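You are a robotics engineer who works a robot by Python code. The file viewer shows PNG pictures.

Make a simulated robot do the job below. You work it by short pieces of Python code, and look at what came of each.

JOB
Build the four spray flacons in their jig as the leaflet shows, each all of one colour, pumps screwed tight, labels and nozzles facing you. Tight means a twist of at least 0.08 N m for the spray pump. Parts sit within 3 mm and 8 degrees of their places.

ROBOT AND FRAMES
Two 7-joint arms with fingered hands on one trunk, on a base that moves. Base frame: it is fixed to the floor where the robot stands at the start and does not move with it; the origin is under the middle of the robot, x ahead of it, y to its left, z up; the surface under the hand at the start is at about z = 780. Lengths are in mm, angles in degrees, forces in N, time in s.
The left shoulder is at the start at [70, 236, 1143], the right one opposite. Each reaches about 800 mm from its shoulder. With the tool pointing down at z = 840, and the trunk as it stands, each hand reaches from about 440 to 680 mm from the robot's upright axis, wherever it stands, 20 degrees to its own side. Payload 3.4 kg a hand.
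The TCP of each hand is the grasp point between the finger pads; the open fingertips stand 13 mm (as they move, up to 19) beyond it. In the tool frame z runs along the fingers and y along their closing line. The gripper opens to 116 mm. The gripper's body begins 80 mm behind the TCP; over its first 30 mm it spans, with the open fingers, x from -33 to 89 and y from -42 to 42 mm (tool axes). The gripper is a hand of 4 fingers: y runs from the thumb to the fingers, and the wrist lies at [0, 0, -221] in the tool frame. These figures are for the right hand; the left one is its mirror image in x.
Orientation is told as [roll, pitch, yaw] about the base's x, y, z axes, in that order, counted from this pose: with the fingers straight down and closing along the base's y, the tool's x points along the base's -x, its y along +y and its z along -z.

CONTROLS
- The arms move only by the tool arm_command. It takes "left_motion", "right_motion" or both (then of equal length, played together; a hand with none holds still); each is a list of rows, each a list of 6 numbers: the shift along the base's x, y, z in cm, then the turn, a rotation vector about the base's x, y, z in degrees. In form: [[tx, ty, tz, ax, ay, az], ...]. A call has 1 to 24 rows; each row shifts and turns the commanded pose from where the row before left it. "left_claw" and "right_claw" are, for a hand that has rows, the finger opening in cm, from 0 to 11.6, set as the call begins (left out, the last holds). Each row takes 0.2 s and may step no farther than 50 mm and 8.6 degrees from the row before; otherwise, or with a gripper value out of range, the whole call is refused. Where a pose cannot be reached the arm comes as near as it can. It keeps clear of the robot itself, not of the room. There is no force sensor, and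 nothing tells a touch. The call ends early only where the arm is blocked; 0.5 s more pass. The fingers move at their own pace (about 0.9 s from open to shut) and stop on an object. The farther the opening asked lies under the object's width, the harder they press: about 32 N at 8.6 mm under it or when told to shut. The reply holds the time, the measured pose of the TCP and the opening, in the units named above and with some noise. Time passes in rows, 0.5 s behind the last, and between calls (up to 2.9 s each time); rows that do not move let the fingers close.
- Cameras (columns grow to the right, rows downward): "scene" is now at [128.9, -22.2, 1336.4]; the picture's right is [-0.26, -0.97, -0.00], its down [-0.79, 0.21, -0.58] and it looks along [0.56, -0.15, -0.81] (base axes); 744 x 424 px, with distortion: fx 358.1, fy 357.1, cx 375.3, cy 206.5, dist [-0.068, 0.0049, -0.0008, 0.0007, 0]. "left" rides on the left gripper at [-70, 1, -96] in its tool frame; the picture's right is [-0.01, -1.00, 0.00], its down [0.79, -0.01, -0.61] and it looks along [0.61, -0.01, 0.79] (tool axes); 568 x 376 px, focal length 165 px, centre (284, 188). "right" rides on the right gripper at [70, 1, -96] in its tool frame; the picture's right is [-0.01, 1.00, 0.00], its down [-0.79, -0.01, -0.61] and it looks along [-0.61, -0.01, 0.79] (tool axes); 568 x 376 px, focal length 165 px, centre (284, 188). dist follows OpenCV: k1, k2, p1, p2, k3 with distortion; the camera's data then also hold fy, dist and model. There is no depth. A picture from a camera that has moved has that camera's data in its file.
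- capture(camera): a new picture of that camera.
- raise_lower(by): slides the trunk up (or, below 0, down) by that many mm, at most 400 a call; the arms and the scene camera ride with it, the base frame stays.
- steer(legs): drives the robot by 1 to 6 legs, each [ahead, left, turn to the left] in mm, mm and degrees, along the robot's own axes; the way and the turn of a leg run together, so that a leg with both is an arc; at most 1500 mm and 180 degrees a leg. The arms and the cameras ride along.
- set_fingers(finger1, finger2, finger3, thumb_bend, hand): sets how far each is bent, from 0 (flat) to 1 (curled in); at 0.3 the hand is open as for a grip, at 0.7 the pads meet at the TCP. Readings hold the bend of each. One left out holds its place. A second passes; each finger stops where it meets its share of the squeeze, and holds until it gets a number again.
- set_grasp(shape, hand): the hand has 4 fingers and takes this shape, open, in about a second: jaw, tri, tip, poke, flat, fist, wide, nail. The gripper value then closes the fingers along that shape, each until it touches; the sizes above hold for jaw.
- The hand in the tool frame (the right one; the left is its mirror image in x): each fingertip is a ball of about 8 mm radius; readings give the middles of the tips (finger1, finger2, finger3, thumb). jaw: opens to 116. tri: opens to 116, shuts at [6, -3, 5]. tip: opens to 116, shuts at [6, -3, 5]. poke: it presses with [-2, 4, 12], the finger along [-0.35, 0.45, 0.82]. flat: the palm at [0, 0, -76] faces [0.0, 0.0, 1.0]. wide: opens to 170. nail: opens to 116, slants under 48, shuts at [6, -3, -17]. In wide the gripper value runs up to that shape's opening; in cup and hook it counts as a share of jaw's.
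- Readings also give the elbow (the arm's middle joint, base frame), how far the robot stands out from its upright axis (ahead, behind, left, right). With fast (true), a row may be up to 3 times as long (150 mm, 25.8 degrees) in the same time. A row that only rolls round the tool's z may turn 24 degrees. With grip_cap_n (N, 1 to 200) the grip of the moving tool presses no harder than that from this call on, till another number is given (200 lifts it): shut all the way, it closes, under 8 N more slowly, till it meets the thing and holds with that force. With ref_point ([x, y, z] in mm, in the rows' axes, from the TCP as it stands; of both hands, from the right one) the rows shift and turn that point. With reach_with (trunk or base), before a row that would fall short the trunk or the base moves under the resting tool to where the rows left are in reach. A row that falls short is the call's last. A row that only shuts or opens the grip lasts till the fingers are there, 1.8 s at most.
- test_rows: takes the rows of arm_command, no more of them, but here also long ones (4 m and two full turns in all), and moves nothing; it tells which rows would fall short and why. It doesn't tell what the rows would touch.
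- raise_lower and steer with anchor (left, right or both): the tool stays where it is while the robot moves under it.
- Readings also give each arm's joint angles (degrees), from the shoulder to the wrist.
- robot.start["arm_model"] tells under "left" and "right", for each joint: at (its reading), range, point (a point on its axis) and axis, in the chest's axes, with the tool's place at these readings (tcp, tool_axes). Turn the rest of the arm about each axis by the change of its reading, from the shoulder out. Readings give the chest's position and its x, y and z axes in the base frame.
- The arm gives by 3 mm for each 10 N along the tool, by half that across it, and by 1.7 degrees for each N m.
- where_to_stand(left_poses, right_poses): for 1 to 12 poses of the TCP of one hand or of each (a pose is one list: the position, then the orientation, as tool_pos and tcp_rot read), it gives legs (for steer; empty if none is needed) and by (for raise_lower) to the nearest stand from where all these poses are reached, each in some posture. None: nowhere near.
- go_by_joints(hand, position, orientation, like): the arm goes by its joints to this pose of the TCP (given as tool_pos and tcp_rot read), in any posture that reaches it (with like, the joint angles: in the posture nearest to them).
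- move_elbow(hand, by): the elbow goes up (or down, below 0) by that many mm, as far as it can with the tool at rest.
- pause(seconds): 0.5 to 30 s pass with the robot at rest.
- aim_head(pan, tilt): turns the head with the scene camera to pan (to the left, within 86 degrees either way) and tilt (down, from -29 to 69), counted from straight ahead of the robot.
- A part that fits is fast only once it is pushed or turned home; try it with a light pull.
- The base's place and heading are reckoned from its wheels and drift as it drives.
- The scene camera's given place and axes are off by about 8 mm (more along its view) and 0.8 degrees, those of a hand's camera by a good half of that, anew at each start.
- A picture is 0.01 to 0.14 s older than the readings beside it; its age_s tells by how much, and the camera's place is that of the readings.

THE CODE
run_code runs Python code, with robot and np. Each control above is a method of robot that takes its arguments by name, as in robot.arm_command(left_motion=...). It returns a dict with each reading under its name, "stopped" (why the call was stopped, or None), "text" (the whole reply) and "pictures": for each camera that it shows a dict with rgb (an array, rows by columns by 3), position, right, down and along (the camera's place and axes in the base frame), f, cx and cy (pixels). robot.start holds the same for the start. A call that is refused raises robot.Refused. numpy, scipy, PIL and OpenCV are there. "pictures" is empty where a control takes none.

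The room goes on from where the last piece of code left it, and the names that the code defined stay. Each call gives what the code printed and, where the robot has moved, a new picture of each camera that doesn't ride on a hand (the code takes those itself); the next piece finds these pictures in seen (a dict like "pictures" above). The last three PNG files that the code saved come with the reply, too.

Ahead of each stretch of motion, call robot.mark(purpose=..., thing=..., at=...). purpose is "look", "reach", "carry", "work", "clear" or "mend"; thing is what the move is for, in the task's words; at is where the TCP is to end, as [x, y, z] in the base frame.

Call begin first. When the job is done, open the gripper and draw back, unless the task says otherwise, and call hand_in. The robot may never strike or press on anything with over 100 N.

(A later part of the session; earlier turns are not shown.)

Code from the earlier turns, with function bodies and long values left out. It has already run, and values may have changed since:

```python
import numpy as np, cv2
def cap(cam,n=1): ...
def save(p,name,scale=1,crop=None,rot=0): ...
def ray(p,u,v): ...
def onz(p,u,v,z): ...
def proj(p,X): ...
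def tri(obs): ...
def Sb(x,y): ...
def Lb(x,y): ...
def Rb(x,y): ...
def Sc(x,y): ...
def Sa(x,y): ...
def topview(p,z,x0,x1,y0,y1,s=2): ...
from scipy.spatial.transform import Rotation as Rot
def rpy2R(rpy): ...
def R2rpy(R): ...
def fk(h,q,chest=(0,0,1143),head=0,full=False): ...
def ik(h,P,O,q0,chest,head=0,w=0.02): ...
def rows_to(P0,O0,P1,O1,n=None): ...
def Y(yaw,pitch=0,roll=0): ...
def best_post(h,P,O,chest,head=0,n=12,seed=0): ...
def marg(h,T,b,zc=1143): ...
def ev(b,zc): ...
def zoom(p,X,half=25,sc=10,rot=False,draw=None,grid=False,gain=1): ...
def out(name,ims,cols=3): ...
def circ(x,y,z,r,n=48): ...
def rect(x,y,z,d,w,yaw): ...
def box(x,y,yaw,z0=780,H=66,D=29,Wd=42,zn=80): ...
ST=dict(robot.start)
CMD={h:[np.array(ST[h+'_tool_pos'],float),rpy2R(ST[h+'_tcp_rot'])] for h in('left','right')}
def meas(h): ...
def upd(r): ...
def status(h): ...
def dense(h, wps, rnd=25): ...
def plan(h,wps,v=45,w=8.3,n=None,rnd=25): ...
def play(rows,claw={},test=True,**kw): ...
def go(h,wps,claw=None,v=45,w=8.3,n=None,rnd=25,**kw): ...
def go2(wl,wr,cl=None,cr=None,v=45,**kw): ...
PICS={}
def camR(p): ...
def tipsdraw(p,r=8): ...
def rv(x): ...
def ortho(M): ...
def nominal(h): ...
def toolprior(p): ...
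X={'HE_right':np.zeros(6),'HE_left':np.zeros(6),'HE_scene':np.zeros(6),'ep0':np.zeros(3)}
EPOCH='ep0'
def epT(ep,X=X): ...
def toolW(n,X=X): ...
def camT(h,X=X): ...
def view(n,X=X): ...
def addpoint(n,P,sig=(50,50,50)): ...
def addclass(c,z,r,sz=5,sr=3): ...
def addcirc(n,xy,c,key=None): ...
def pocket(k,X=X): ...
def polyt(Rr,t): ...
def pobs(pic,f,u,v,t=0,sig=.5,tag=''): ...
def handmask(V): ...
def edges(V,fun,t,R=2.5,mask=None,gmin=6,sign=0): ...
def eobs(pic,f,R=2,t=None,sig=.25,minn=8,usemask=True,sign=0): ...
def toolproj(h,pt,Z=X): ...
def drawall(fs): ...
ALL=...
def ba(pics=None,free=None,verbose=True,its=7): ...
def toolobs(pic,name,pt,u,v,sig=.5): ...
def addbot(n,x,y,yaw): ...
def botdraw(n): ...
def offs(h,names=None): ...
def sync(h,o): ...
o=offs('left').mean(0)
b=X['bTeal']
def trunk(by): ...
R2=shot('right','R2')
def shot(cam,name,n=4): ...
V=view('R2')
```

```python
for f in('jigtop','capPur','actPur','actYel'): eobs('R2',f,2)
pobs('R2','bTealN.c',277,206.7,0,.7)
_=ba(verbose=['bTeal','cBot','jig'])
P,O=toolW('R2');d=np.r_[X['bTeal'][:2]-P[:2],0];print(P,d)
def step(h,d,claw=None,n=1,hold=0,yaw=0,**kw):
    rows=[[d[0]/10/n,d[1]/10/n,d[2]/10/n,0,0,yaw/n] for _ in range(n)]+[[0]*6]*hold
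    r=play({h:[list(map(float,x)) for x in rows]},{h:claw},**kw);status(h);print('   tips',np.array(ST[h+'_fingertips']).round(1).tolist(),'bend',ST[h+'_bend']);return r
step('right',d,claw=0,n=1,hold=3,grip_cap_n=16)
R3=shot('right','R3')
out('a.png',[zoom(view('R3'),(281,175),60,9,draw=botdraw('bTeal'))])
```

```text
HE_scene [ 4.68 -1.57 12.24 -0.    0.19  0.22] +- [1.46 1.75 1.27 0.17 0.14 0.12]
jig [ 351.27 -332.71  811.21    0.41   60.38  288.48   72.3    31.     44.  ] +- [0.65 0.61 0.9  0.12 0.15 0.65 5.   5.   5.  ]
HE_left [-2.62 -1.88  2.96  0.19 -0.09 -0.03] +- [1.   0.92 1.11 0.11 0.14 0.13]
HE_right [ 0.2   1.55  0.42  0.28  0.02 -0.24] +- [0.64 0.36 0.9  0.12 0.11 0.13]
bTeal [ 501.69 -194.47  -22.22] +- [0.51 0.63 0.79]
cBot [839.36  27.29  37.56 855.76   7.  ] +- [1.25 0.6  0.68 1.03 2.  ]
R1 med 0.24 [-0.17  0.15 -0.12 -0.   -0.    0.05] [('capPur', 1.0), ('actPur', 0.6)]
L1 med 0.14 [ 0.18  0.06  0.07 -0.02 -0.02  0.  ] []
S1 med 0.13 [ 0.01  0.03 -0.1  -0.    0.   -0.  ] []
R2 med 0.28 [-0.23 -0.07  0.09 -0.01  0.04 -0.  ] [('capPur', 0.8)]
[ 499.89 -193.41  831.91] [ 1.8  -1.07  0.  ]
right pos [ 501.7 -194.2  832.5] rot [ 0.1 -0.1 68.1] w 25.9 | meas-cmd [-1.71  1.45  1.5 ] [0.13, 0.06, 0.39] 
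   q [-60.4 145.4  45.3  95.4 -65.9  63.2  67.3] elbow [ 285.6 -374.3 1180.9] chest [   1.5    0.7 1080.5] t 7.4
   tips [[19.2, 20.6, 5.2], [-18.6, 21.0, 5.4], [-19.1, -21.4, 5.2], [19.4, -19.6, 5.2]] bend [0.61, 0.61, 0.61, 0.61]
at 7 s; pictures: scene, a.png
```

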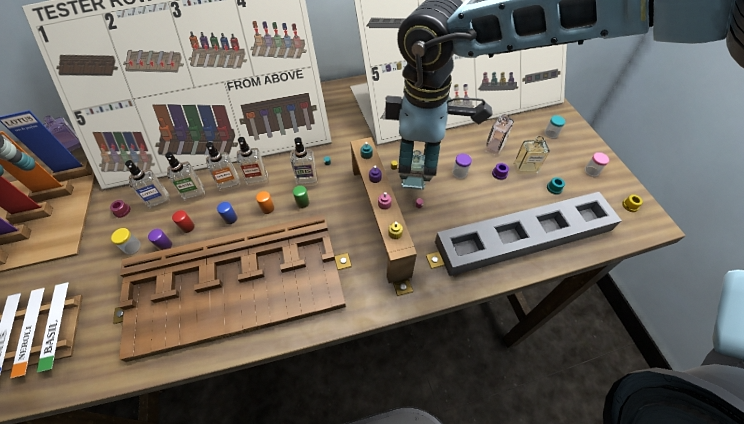

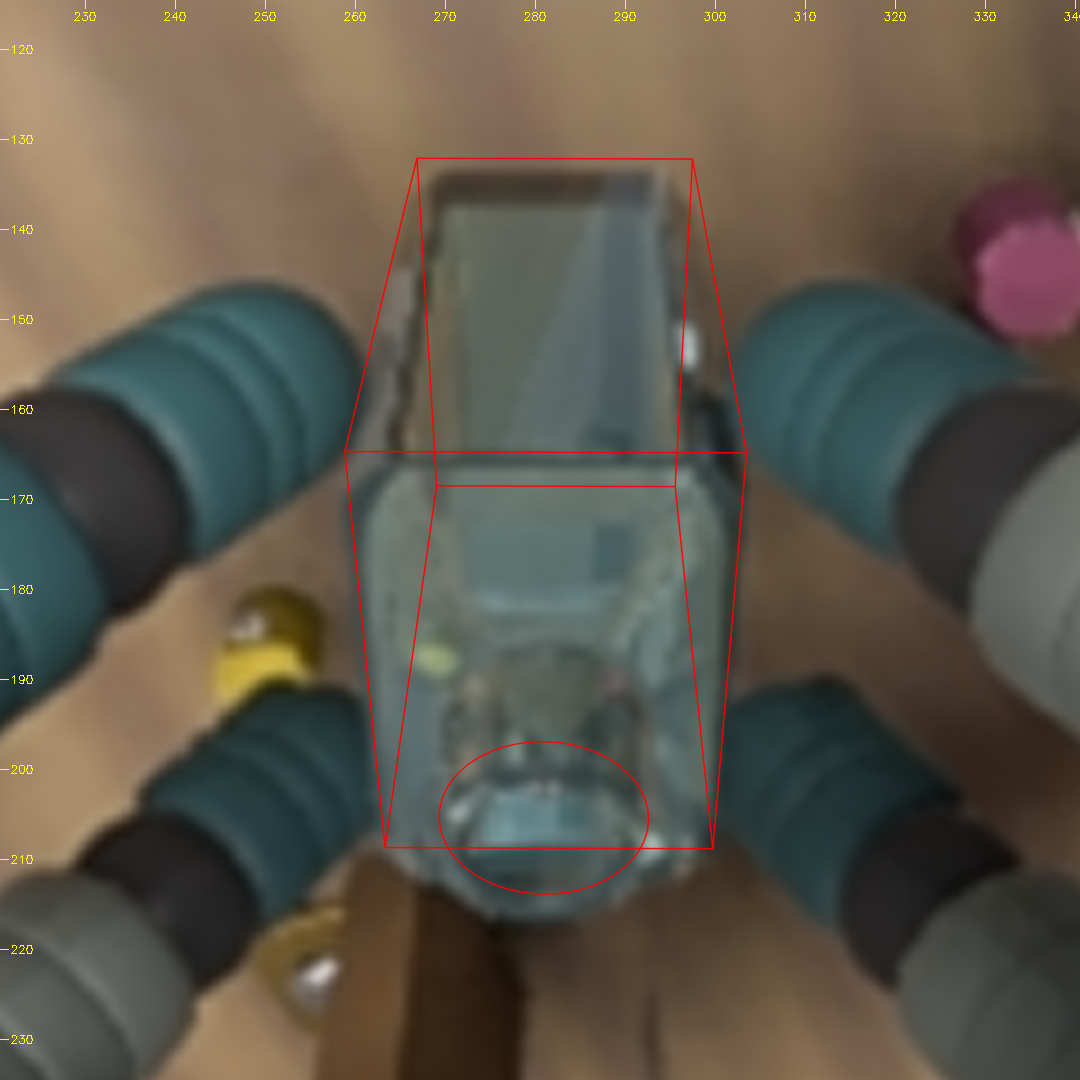

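```python
print(offs('right'))
sync('right',np.r_[-1.5,1.2,.9,.1,0,.3])
pk=pocket(1);jy=X['jig'][3];print(pk)
robot.mark(purpose='carry',thing='teal bottle',at=[pk[0],pk[1],835])
go('right',[([500,-196,888],None),([pk[0]+10,pk[1]+7,888],Y(90+jy)),([pk[0],pk[1],872],None)],v=45)
R4=shot('right','R4');S4=shot('scene','S4')
out('a.png',[zoom(view('R4'),(281,150),80,7,draw=drawall(ALL)),zoom(view('S4'),(pk[0],pk[1],830),50,10,draw=drawall(ALL))])
```

```text
[[ 0.35 -1.08 -0.17 -0.11  0.02  0.1 ]
 [-0.15  1.11  0.1   0.1  -0.06 -0.1 ]
 [-1.72  1.18  0.91  0.03  0.07  0.31]
 [-1.18  1.65  1.33  0.1   0.05  0.35]]
[ 351.01 -296.56  811.21]
right pos [ 350.6 -297.7  869.6] rot [ 0.   0.  90.2] w 23.6 | meas-cmd [-0.41 -1.14 -2.4 ] [-0.0, -0.0, -0.21] 
   q [-30.8 100.8  31.  132.6 -83.6  83.6  47.6] elbow [ 122.  -503.2 1122.9] chest [   2.1   -0.6 1078.9] t 9.4
at 9 s; pictures: scene
```

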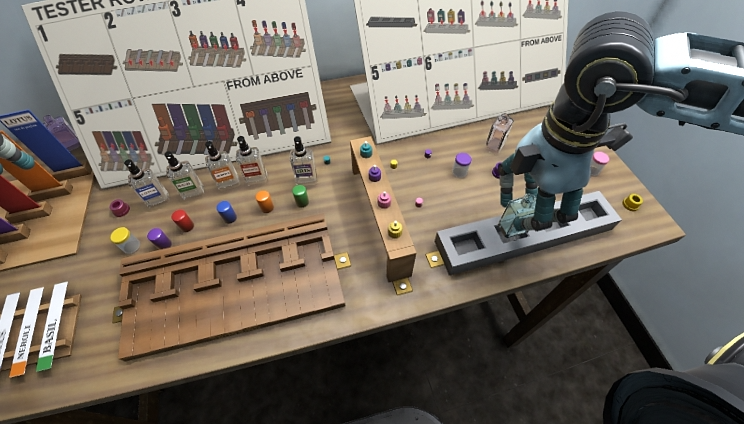

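```python
print(ST['right_fingertips'],ST['right_bend'])
out('a.png',[zoom(view('R4'),(281,150),80,7,draw=drawall(ALL))])
out('b.png',[zoom(view('S4'),(pk[0],pk[1],830),50,10,draw=drawall(ALL))])
```

```text
[[19.3, 17.0, 4.3], [-18.8, 18.7, 4.2], [-18.9, -19.1, 4.1], [19.2, -15.9, 2.3]] [0.64, 0.62, 0.63, 0.63]
at 9 s; pictures: a.png, b.png
```

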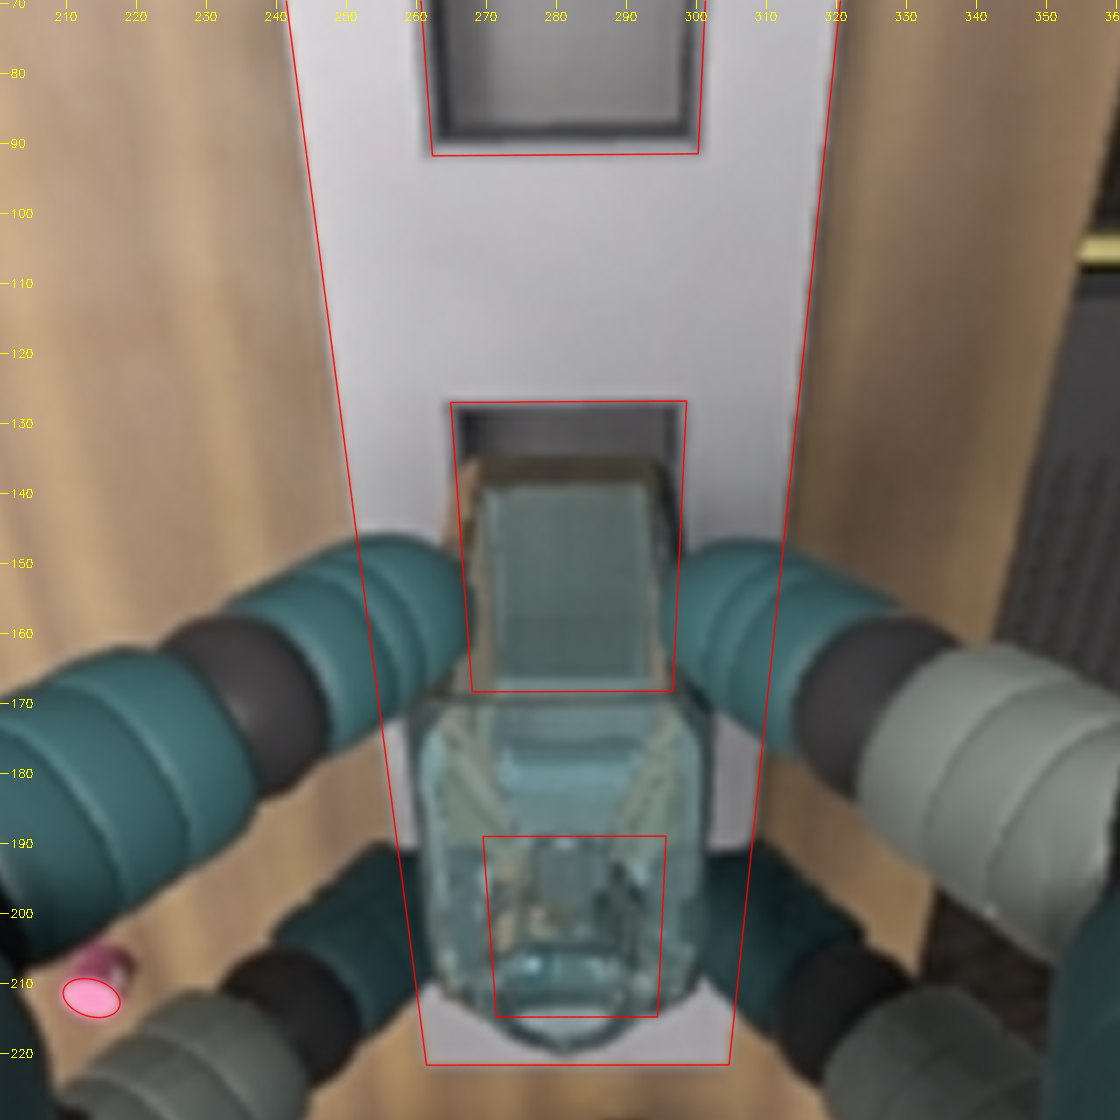

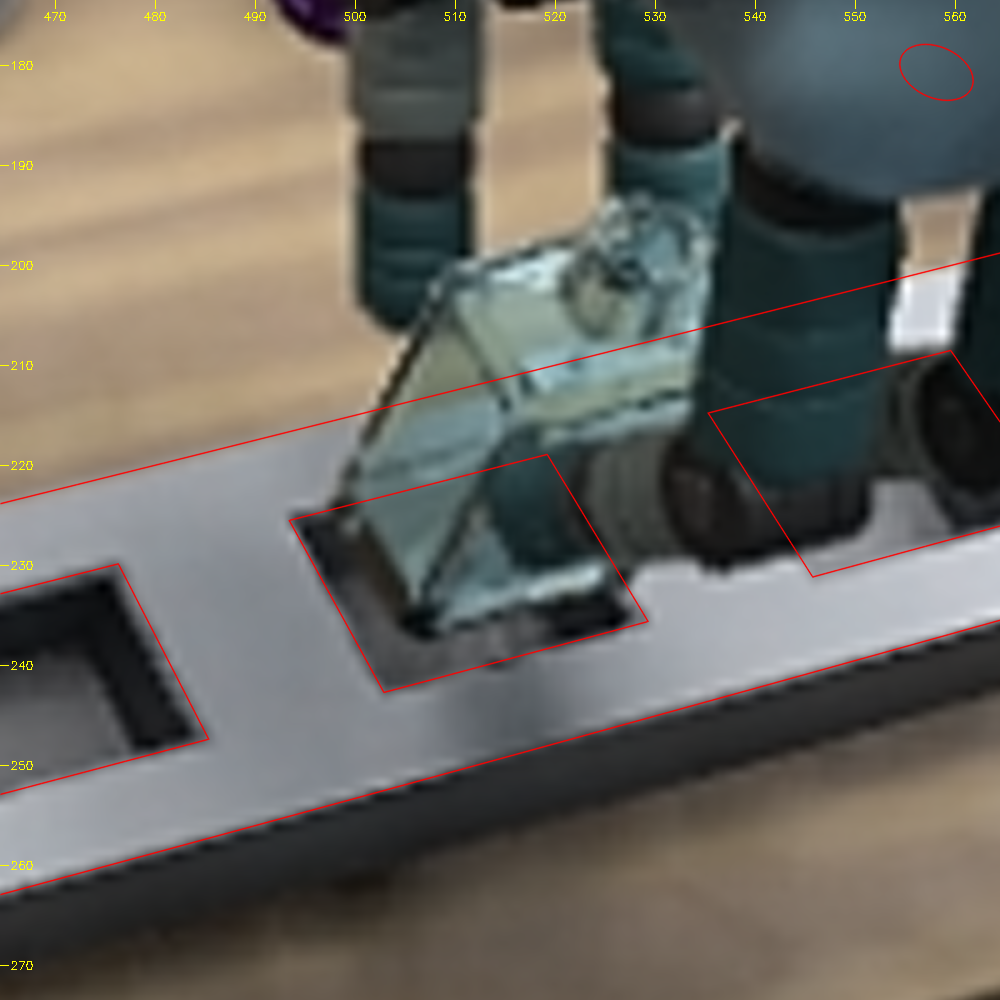

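```python
for f in('jigtop',): print(eobs('R4',f,2),eobs('S4',f,2))
for f in('capTeal','capYel','capPur','actPink'): eobs('S4',f,1.2)
eobs('R4','actPink',1.5)
X['jig'][7:9]=[28,41]
for pic in('S0','S1','L0','R0'):
    for k in range(4): eobs(pic,'pk%d'%k,1.5,sig=.5)
eobs('R4','pk2',2.5,sig=.5);eobs('R4','pk3',2.5,sig=.5)
_=ba(verbose=['jig'])
V=view('R2')
out('a.png',[zoom(V,(515,55),50,10,draw=drawall(ALL[:5])),zoom(view('R4'),(281,45),50,10,draw=drawall(ALL[:5]))])
for z in (783,786,789,792): print('floor corner',onz(V,510.3,56.3,z))
print([onz(V,548.3,55.5,z) for z in(811,809.5)],pocket(0),pocket(1),toolW('R4')[0],R2rpy(toolW('R4')[1]))
```

```text
22 60
HE_scene [ 5.47 -1.95 12.23 -0.02  0.13  0.23] +- [1.25 1.5  1.06 0.15 0.12 0.09]
jig [ 351.34 -332.5   811.14    0.42   60.38  288.16   71.78   29.84   41.84] +- [0.41 0.48 0.74 0.09 0.13 0.53 0.19 0.29 0.29]
HE_left [-2.82 -1.96  2.76  0.16 -0.06 -0.05] +- [0.97 0.83 0.99 0.1  0.14 0.11]
HE_right [ 0.12  1.53  0.55  0.26  0.02 -0.25] +- [0.53 0.33 0.72 0.1  0.1  0.1 ]
S1 med 0.15 [-0.04  0.03 -0.06 -0.   -0.    0.  ] []
R2 med 0.29 [-0.22 -0.06  0.07 -0.01  0.03 -0.  ] [('capPur', 0.9)]
R4 med 0.19 [-0.1  -0.06  0.05 -0.01  0.   -0.  ] []
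S4 med 0.16 [ 0.1  -0.08 -0.08  0.01  0.   -0.01] [('capTeal', 0.7)]
code9:13: RuntimeWarning: invalid value encountered in cast
  else: cv2.polylines(im,[np.round(uv*16).astype(np.int32)],False,col,1,cv2.LINE_AA,4)
floor corner [ 327.81 -201.37  783.  ]
floor corner [ 330.8  -202.53  786.  ]
floor corner [ 333.78 -203.68  789.  ]
floor corner [ 336.76 -204.84  792.  ]
[array([ 336.56, -204.74,  811.  ]), array([ 334.82, -204.07,  809.5 ])] [ 350.55 -224.83  811.14] [ 351.08 -296.61  811.14] [ 350.88 -296.87  870.16] [ 0.01  0.04 90.19]
at 9 s; pictures: a.png
```

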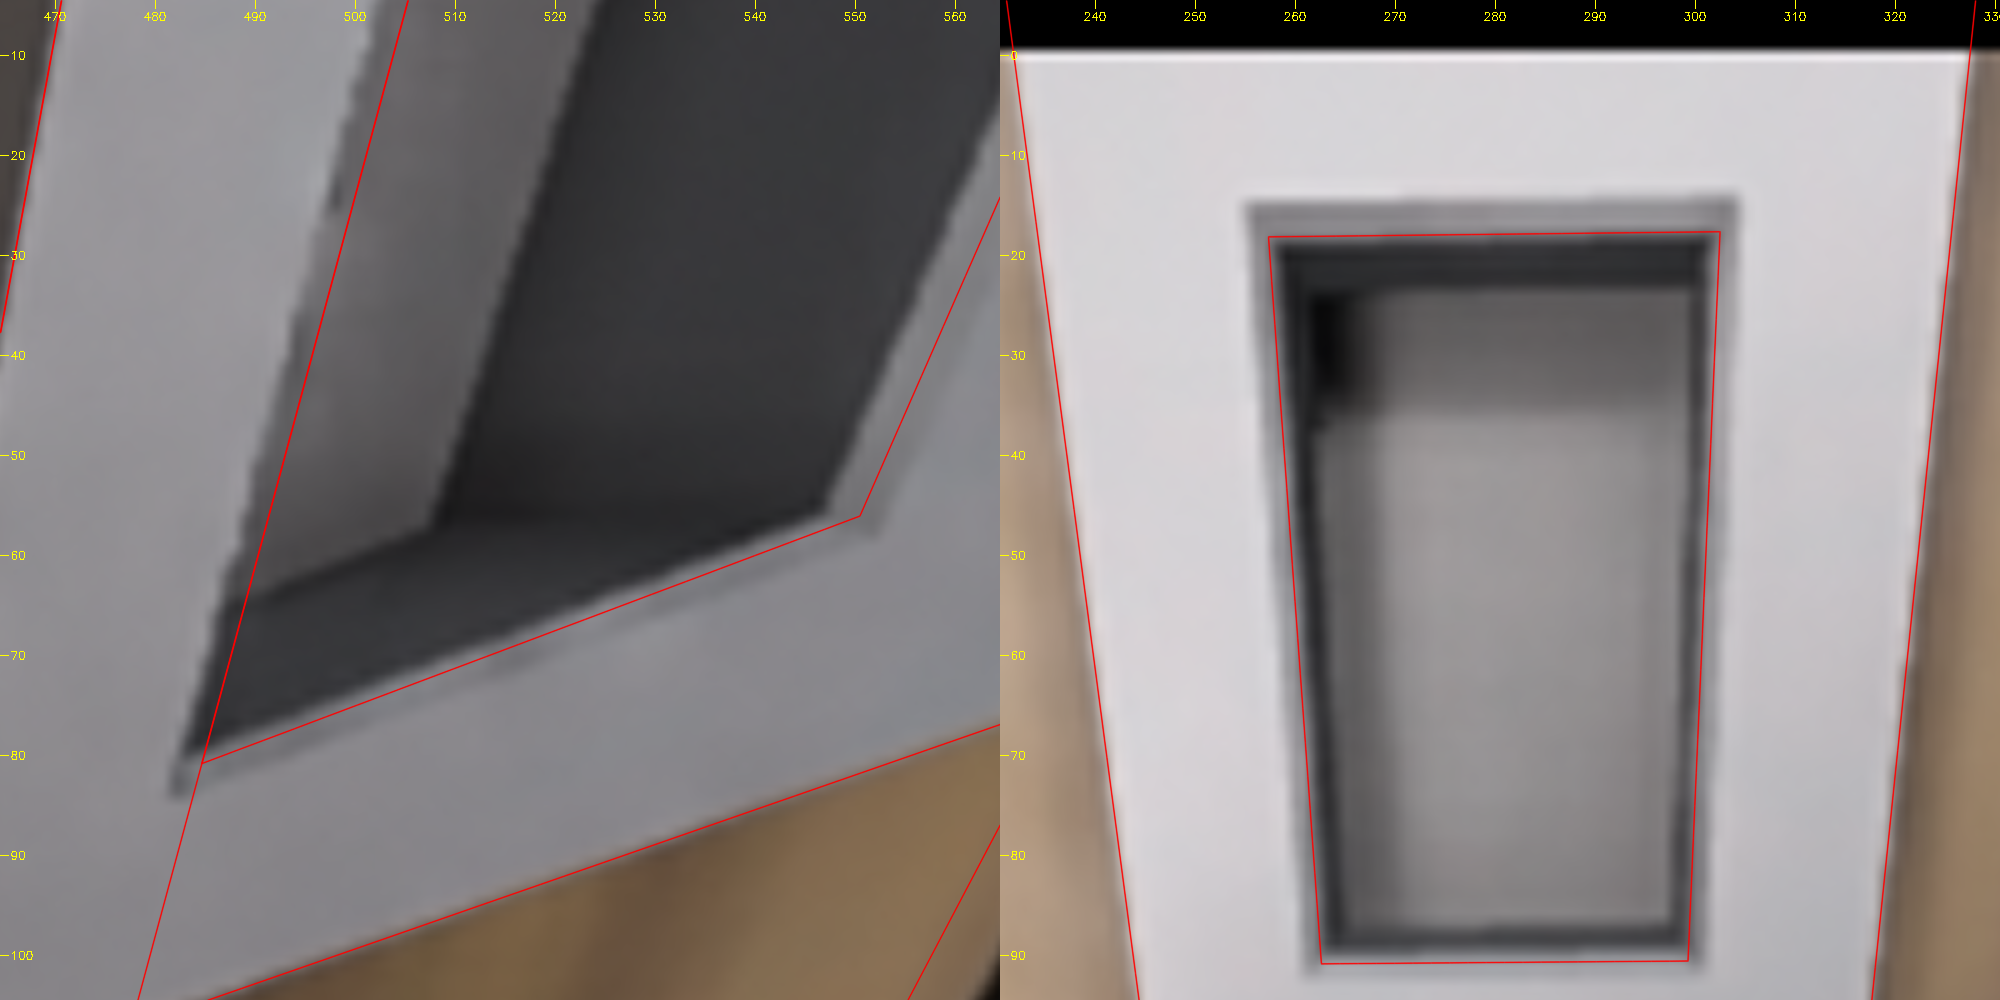

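```python
robot.mark(purpose='carry',thing='teal bottle',at=[351,-297,841])
P=CMD['right'][0]
go('right',[(P+[.2,0,-29.5],Y(90.6))],v=9)
print(ST['right_fingertips'])
R5=shot('right','R5');S5=shot('scene','S5')
out('a.png',[zoom(view('R5'),(281,175),60,8,draw=drawall(ALL[:5])),zoom(view('S5'),(pk[0],pk[1],830),40,12,draw=box(pk[0],pk[1],.4,790,58.5,27,38,75))])
```

```text
right pos [ 350.5 -298.3  842.3] rot [ 0.   0.2 90.7] w 23.6 | meas-cmd [-0.71 -1.74 -0.2 ] [-0.2, -0.0, 0.1] 
   q [-34.1 101.6  28.2 132.6 -87.4  78.9  47.7] elbow [ 129.9 -501.4 1122. ] chest [   2.1   -0.9 1078.9] t 10.8
[[18.7, 16.3, 4.4], [-18.8, 18.7, 4.2], [-18.9, -19.1, 4.1], [19.2, -15.9, 2.3]]
at 11 s; pictures: scene, a.png
```

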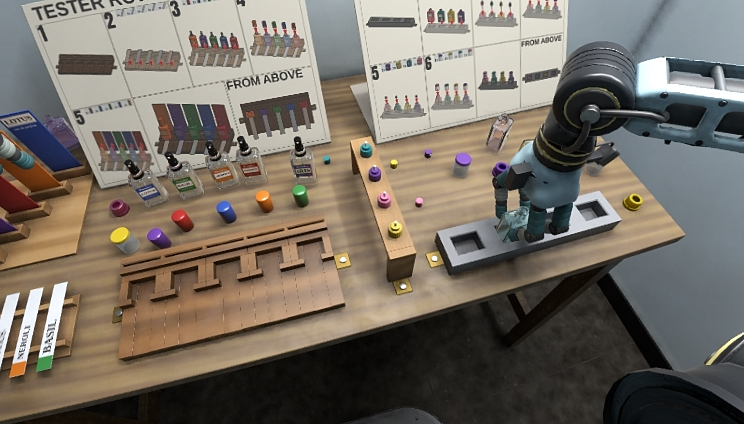

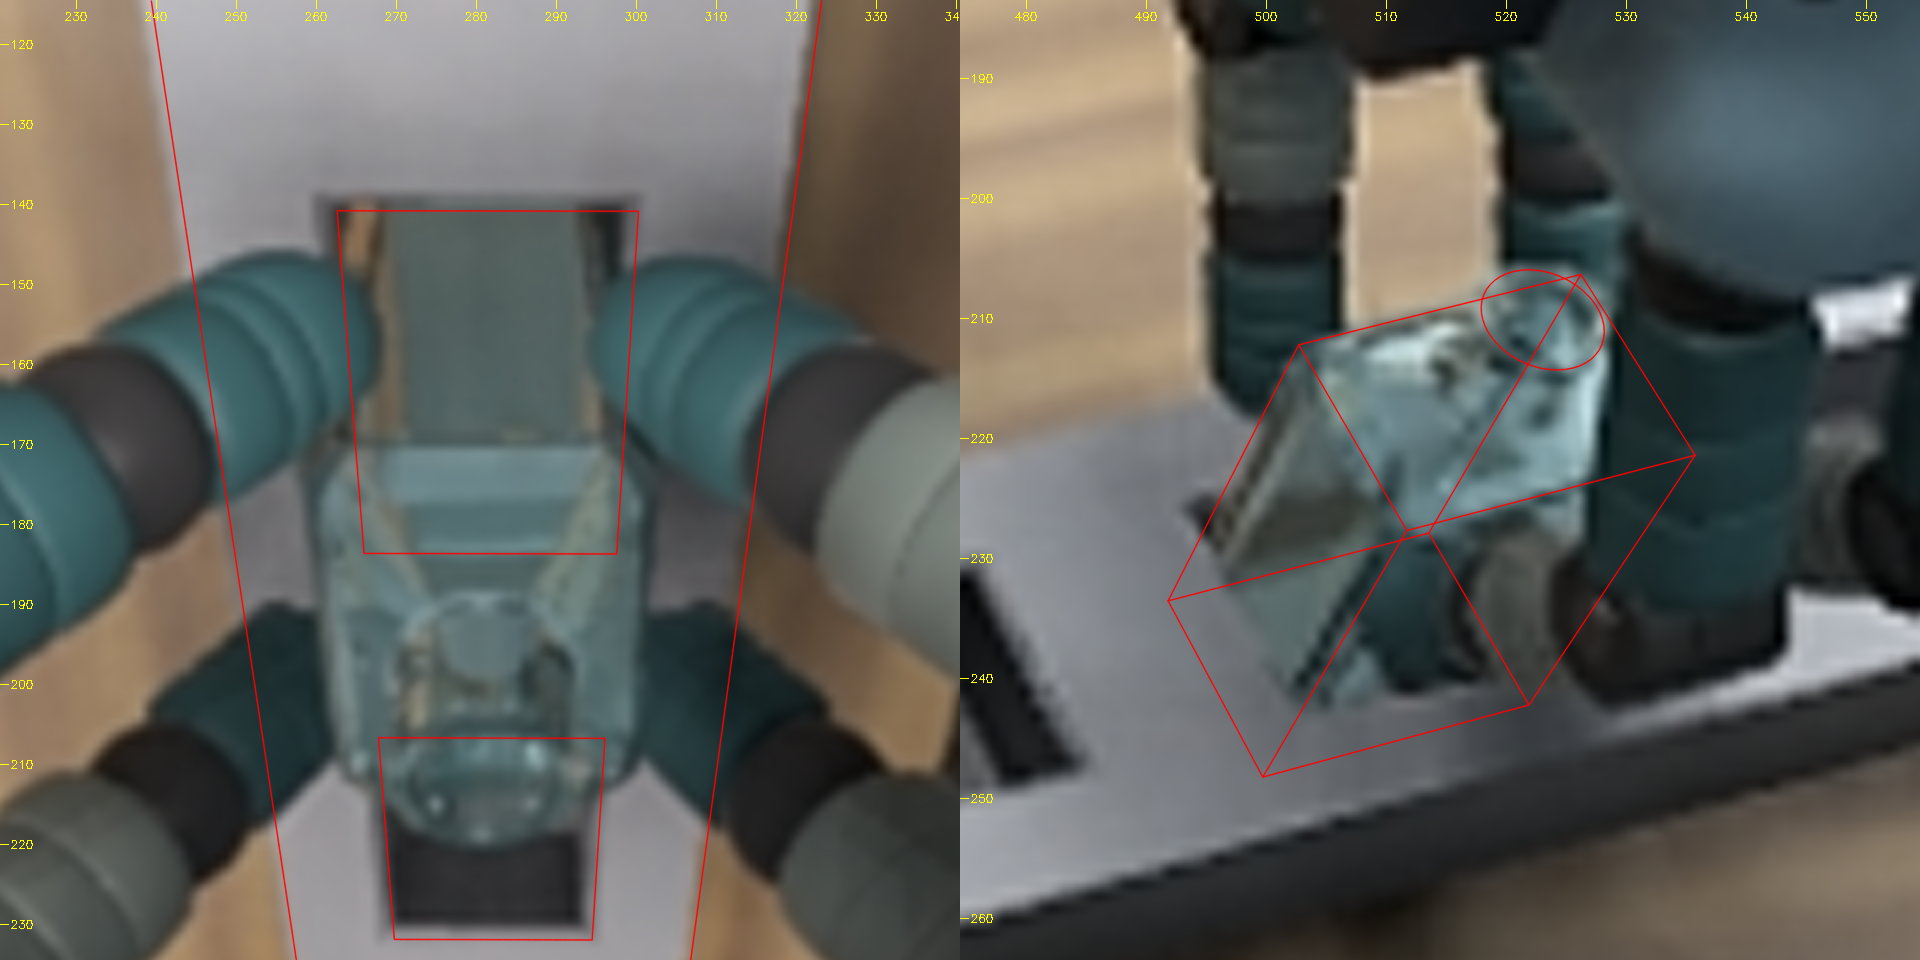

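```python
robot.mark(purpose='work',thing='teal bottle',at=[351,-297,838])
step('right',[0,0.5,-3],n=1)
R6=shot('right','R6')
out('a.png',[zoom(view('R5'),(281,180),50,9),zoom(view('R6'),(281,180),50,9)])
```

```text
right pos [ 350.6 -298.7  839.7] rot [ 0.   0.2 90.7] w 24.0 | meas-cmd [-0.61 -2.64  0.2 ] [-0.2, -0.0, 0.1] 
   q [-34.5 101.8  28.  132.5 -87.7  78.4  47.7] elbow [ 131.3 -499.  1119.8] chest [   2.    -0.9 1078.9] t 11.6
   tips [[18.9, 16.3, 3.8], [-18.8, 18.7, 4.2], [-18.9, -19.1, 4.1], [19.2, -15.9, 2.3]] bend [0.65, 0.63, 0.63, 0.63]
at 12 s; pictures: scene, a.png
```

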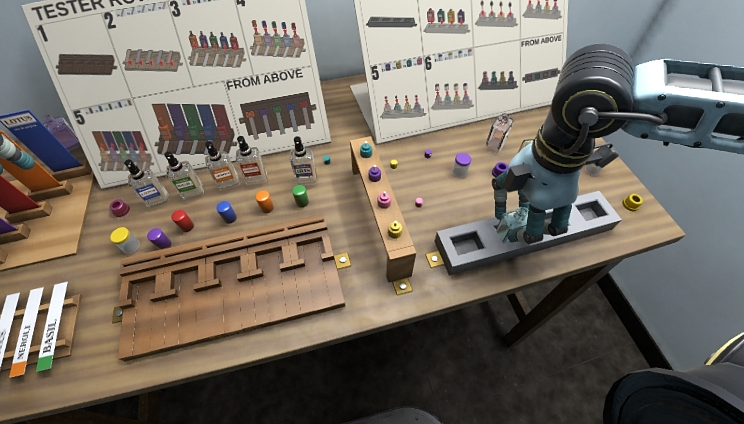

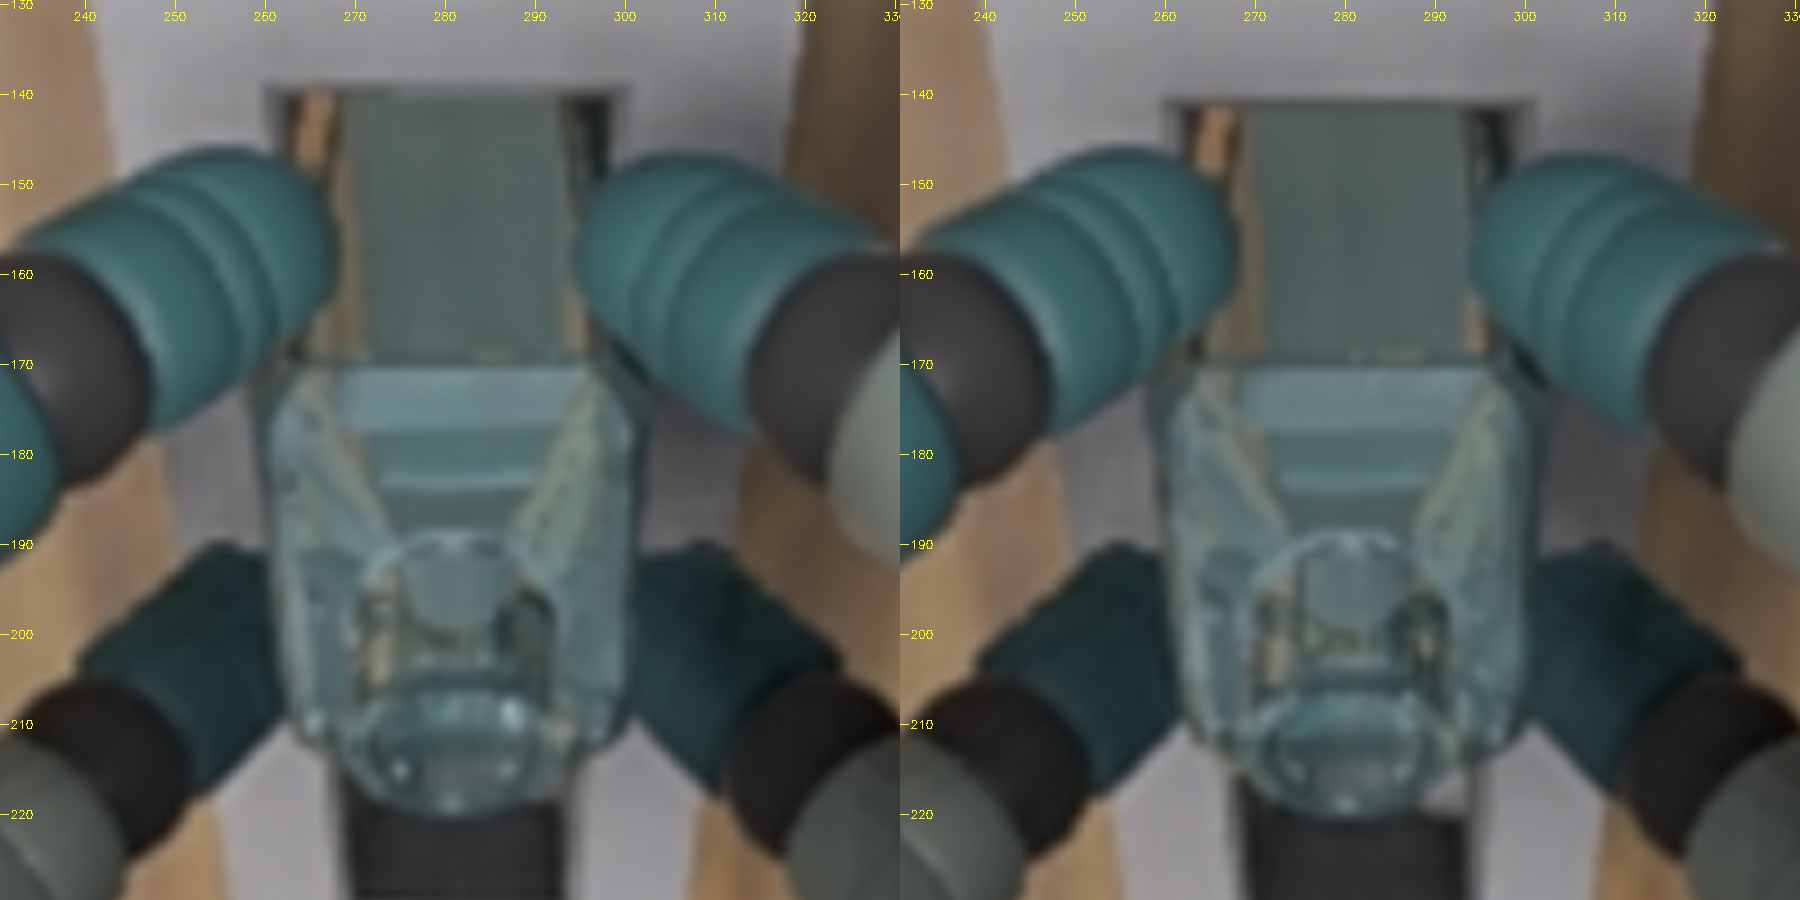

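```python
robot.mark(purpose='work',thing='teal bottle',at=[351,-297,836])
step('right',[0,0.5,-3],n=1)
R7=shot('right','R7')
for n in('R5','R6','R7'): eobs(n,'jigtop',2);eobs(n,'pk2',2.5,sig=.5);eobs(n,'pk3',2.5,sig=.5)
_=ba(verbose=['jig'])
for n in('R4','R5','R6','R7'): print(toolW(n)[0],PICS[n]['cmd'][0],PICS[n]['tool'][0])
out('a.png',[zoom(view('R6'),(281,180),50,9),zoom(view('R7'),(281,180),50,9)])
```

```text
right pos [ 351.6 -299.2  838.2] rot [ 0.   0.1 90.6] w 24.2 | meas-cmd [ 0.39 -3.64  1.7 ] [-0.1, -0.0, -0.0] 
   q [-34.2 101.6  28.4 132.5 -87.3  78.9  47.7] elbow [ 133.4 -499.4 1118.3] chest [   1.3   -0.2 1076.5] t 12.5
   tips [[18.9, 16.3, 3.8], [-18.8, 18.7, 4.2], [-18.9, -19.1, 4.1], [19.2, -15.9, 2.3]] bend [0.65, 0.63, 0.63, 0.63]
HE_scene [ 5.28 -2.   12.96 -0.05  0.11  0.17] +- [1.22 1.46 0.98 0.14 0.11 0.08]
jig [ 351.85 -332.29  810.57    0.48   60.37  288.19   71.77   29.59   41.09] +- [0.29 0.41 0.67 0.08 0.11 0.47 0.18 0.2  0.17]
HE_left [-3.   -1.61  3.45  0.16 -0.04 -0.12] +- [0.97 0.81 0.94 0.1  0.14 0.1 ]
HE_right [-0.58  1.44  1.24  0.25  0.08 -0.33] +- [0.46 0.31 0.65 0.09 0.08 0.09]
S4 med 0.16 [ 0.08 -0.08 -0.05  0.01  0.   -0.01] [('capTeal', 0.7)]
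R5 med 0.14 [-0.35  0.19  0.17 -0.01  0.01 -0.04] [('pk2', 0.7)]
R6 med 0.14 [-0.28 -0.1  -0.2  -0.04  0.01 -0.02] [('pk2', 0.6)]
R7 med 0.30 [-0.1   0.09 -0.04  0.01  0.    0.06] [('pk2', 0.8)]
[ 351.34 -296.96  870.2 ] [ 351.01 -296.56  872.  ] [ 350.6 -297.7  869.6]
[ 350.81 -297.72  842.02] [ 351.21 -296.56  842.5 ] [ 350.5 -298.3  842.3]
[ 350.8  -297.81  839.18] [ 351.21 -296.06  839.5 ] [ 350.6 -298.7  839.7]
[ 351.83 -297.76  838.49] [ 351.21 -295.56  836.5 ] [ 351.6 -299.2  838.2]
at 13 s; pictures: scene, a.png
```

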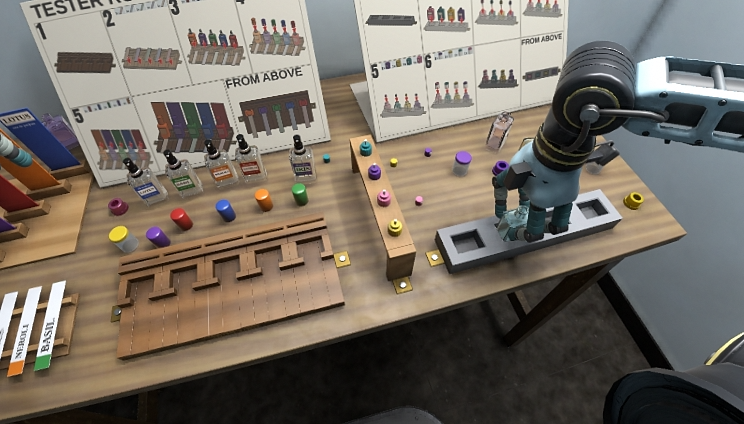

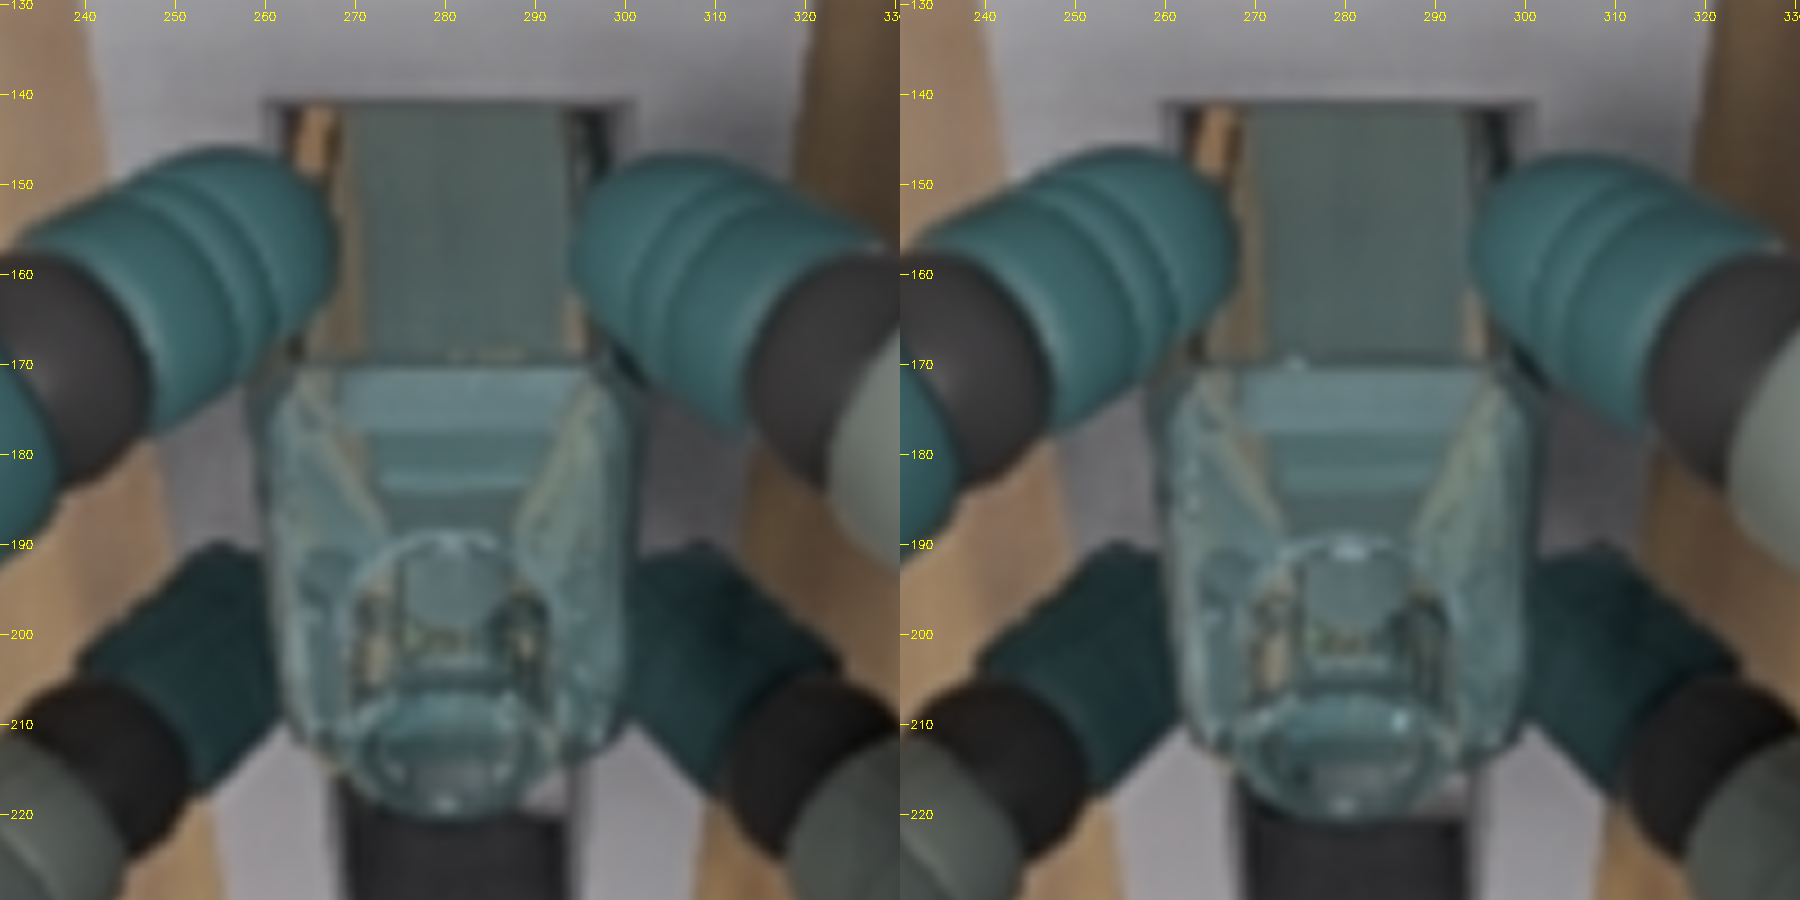

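```python
addbot('bYel',478,-404,-14);addbot('bPink',545,-378,50)
V=view('S0')
print(onz(V,525.7,163.7,855.7),onz(V,493.5,141,855.7),tri([(V,525.7,163.7),(view('R0'),267.5,173.5)]))
X['bYel'][:2]=onz(V,525.7,163.7,855.7)[:2];X['bPink'][:2]=onz(V,493.5,141,855.7)[:2]
b=X['bYel']
robot.mark(purpose='clear',thing='teal bottle',at=[351,-297,895])
step('right',[0,-1,2],claw=46,n=1,hold=0)
robot.mark(purpose='reach',thing='yellow bottle',at=[b[0],b[1],831])
go('right',[([351,-297,900],None),([b[0],b[1],895],Y(b[2]+90))],claw=48)
R8=shot('right','R8');S8=shot('scene','S8')
out('a.png',[zoom(view('R8'),(255,140),75,7,draw=botdraw('bYel')+botdraw('bPink')+drawall(ALL[5:]))])
out('b.png',[zoom(view('S8'),(pk[0],pk[1],830),40,12,draw=box(pk[0],pk[1],.4,787.3,58.5,27,38,75))])
```

```text
[ 480.99 -401.16  855.7 ] [ 548.46 -370.44  855.7 ] (array([ 476.44, -397.76,  859.48]), [np.float64(1.4553654821916404), np.float64(1.4553654821916644)])
right pos [ 351.9 -298.7  837.7] rot [ 0.1  0.2 90.7] w 40.1 | meas-cmd [ 0.69 -2.14 -0.8 ] [-0.2, 0.1, 0.1] 
   q [-34.2 101.7  28.3 132.5 -87.3  78.9  47.6] elbow [ 130.4 -501.  1117.6] chest [   2.4    0.2 1074. ] t 13.3
   tips [[18.7, 26.0, 4.1], [-19.1, 27.9, 4.4], [-18.9, -28.2, 3.8], [19.1, -26.9, 4.2]] bend [0.57, 0.56, 0.56, 0.56]
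right pos [ 480.9 -402.4  893.3] rot [ 0.3 -0.3 75.9] w 48.1 | meas-cmd [-0.09 -1.24 -1.7 ] [0.36, 0.22, -0.1] 
   q [-43.4 118.   35.7  91.9 -69.8  78.8  32. ] elbow [ 185.6 -469.5 1165.3] chest [   3.1   -0.5 1078.4] t 15.2
at 15 s; pictures: scene, a.png, b.png
```

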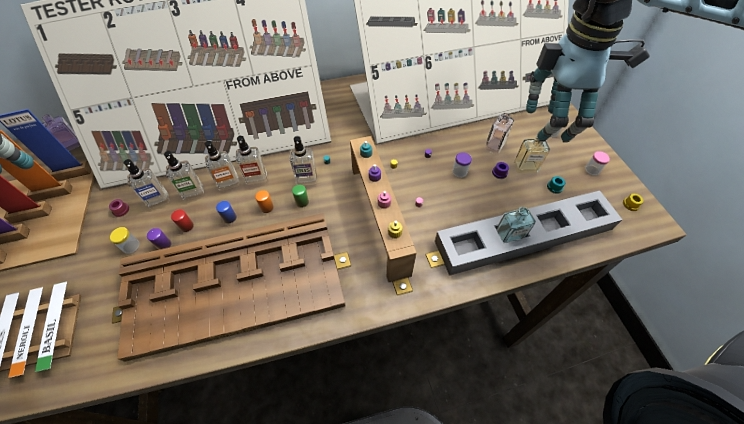

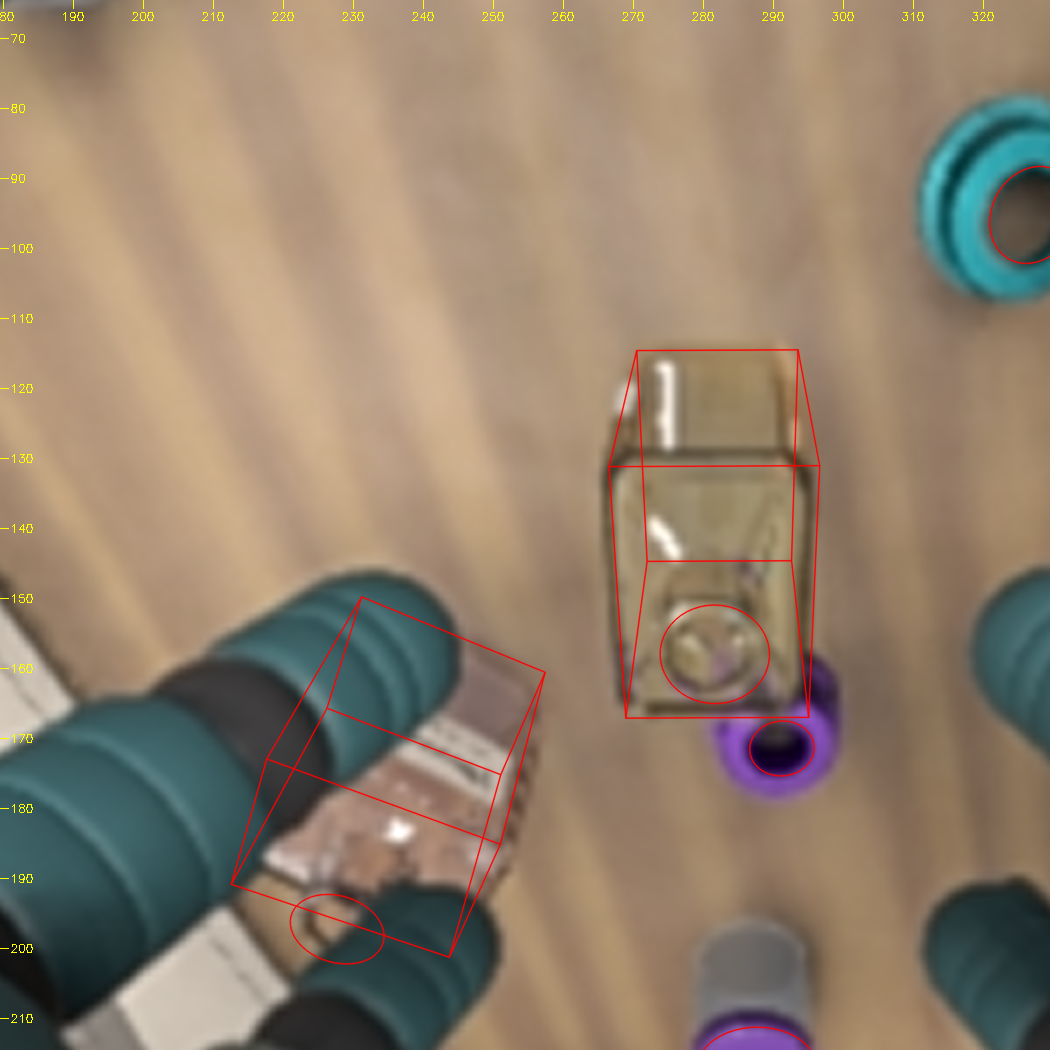

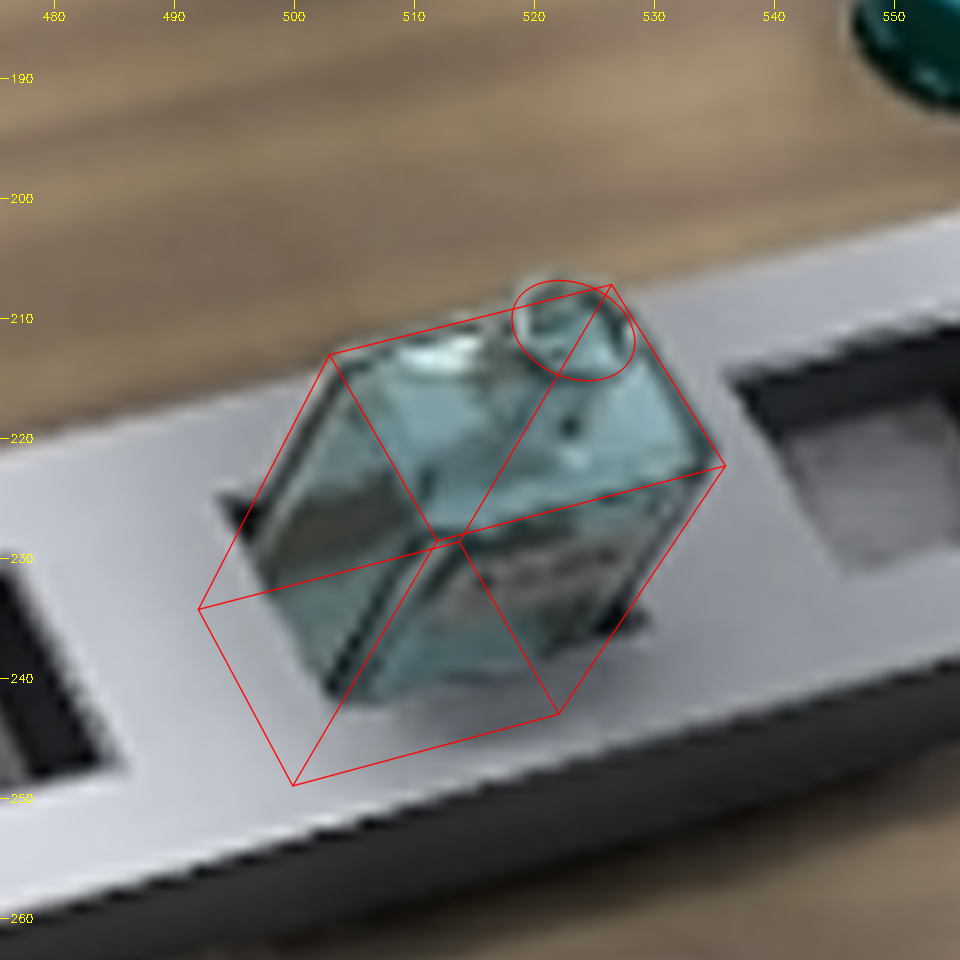

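```python
for u,v,t in[(265.1,129,3),(296.2,128.8,0),(294.4,166.8,1),(267.8,167,2)]: pobs('R8','bYel',u,v,t,.6)
pobs('R8','bYelN.c',280.8,157.3,0,.5);pobs('S0','bYelN.c',525.7,163.7,0,.7);pobs('S0','bPinkN.c',493.5,141,0,.7)
for f in('capPur','colPurH','colTealH','capPink','jigtop','capTeal'): print(f,eobs('R8',f,1.5),end=' ')
_=ba(verbose=['bYel','cBot','jig'])
b=X['bYel'];print(offs('right')[-3:])
def goW(h,wps,**kw):
    # waypoints in the world frame; OFF = true minus commanded
    t,R=epT(EPOCH);o=OFF[h]
    return go(h,[(R.T@(np.array(P,float)-t)-o[:3],None if O is None else rv(-o[3:])@R.T@O) for P,O in wps],**kw)
OFF={'right':offs('right')[-1],'left':np.zeros(6)};OFF['right'][3:]*=.5
robot.mark(purpose='reach',thing='yellow bottle',at=[b[0],b[1],831])
goW('right',[([b[0],b[1],831],Y(b[2]+90))],v=25)
R9=shot('right','R9')
out('a.png',[zoom(view('R9'),(281,175),60,9,draw=botdraw('bYel')+drawall(ALL[5:]))])
print(toolW('R9')[0],b)
```

```text
capPur 32 colPurH 32 colTealH 32 capPink 0 jigtop 25 capTeal 32 HE_scene [ 5.52 -1.76 12.82 -0.03  0.08  0.15] +- [1.14 1.29 0.95 0.13 0.11 0.08]
jig [ 351.97 -332.36  810.57    0.52   60.38  288.29   71.78   29.6    41.09] +- [0.27 0.39 0.65 0.07 0.1  0.39 0.18 0.2  0.17]
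HE_left [-3.08 -1.48  3.4   0.16 -0.04 -0.14] +- [0.93 0.79 0.92 0.1  0.13 0.1 ]
HE_right [-0.49  1.38  1.22  0.24  0.05 -0.36] +- [0.44 0.29 0.64 0.08 0.07 0.08]
cBot [838.78  27.61  38.47 855.16   7.  ] +- [1.03 0.44 0.51 0.83 2.  ]
bYel [ 481.08 -402.22  -14.05] +- [0.43 0.59 0.75]
R5 med 0.14 [-0.27  0.15  0.14 -0.02  0.01 -0.04] [('pk2', 0.7)]
R6 med 0.16 [-0.19 -0.14 -0.23 -0.05  0.   -0.02] [('pk2', 0.6)]
R7 med 0.32 [-0.04  0.05 -0.09  0.01  0.    0.07] [('pk2', 0.8)]
R8 med 0.17 [-0.43  0.11  0.02  0.02  0.02  0.01] []
[[-0.33 -1.78 -0.35 -0.25  0.05  0.01]
 [ 0.68 -2.23  1.94 -0.1  -0.02  0.05]
 [-0.31 -0.06 -1.04  0.32  0.26 -0.12]]
right pos [ 481.2 -405.3  831.7] rot [-0.1  0.  75.9] w 48.1 | meas-cmd [-0.2  -3.14 -0.34] [0.13, 0.03, -0.12] 
   q [-51.2 118.1  34.4  92.2 -72.7  69.7  32.7] elbow [ 195.7 -469.4 1151.5] chest [   3.1   -0.5 1078.5] t 16.4
[ 481.88 -403.82  831.33] [ 481.08 -402.22  -14.05]
at 16 s; pictures: scene, a.png
```

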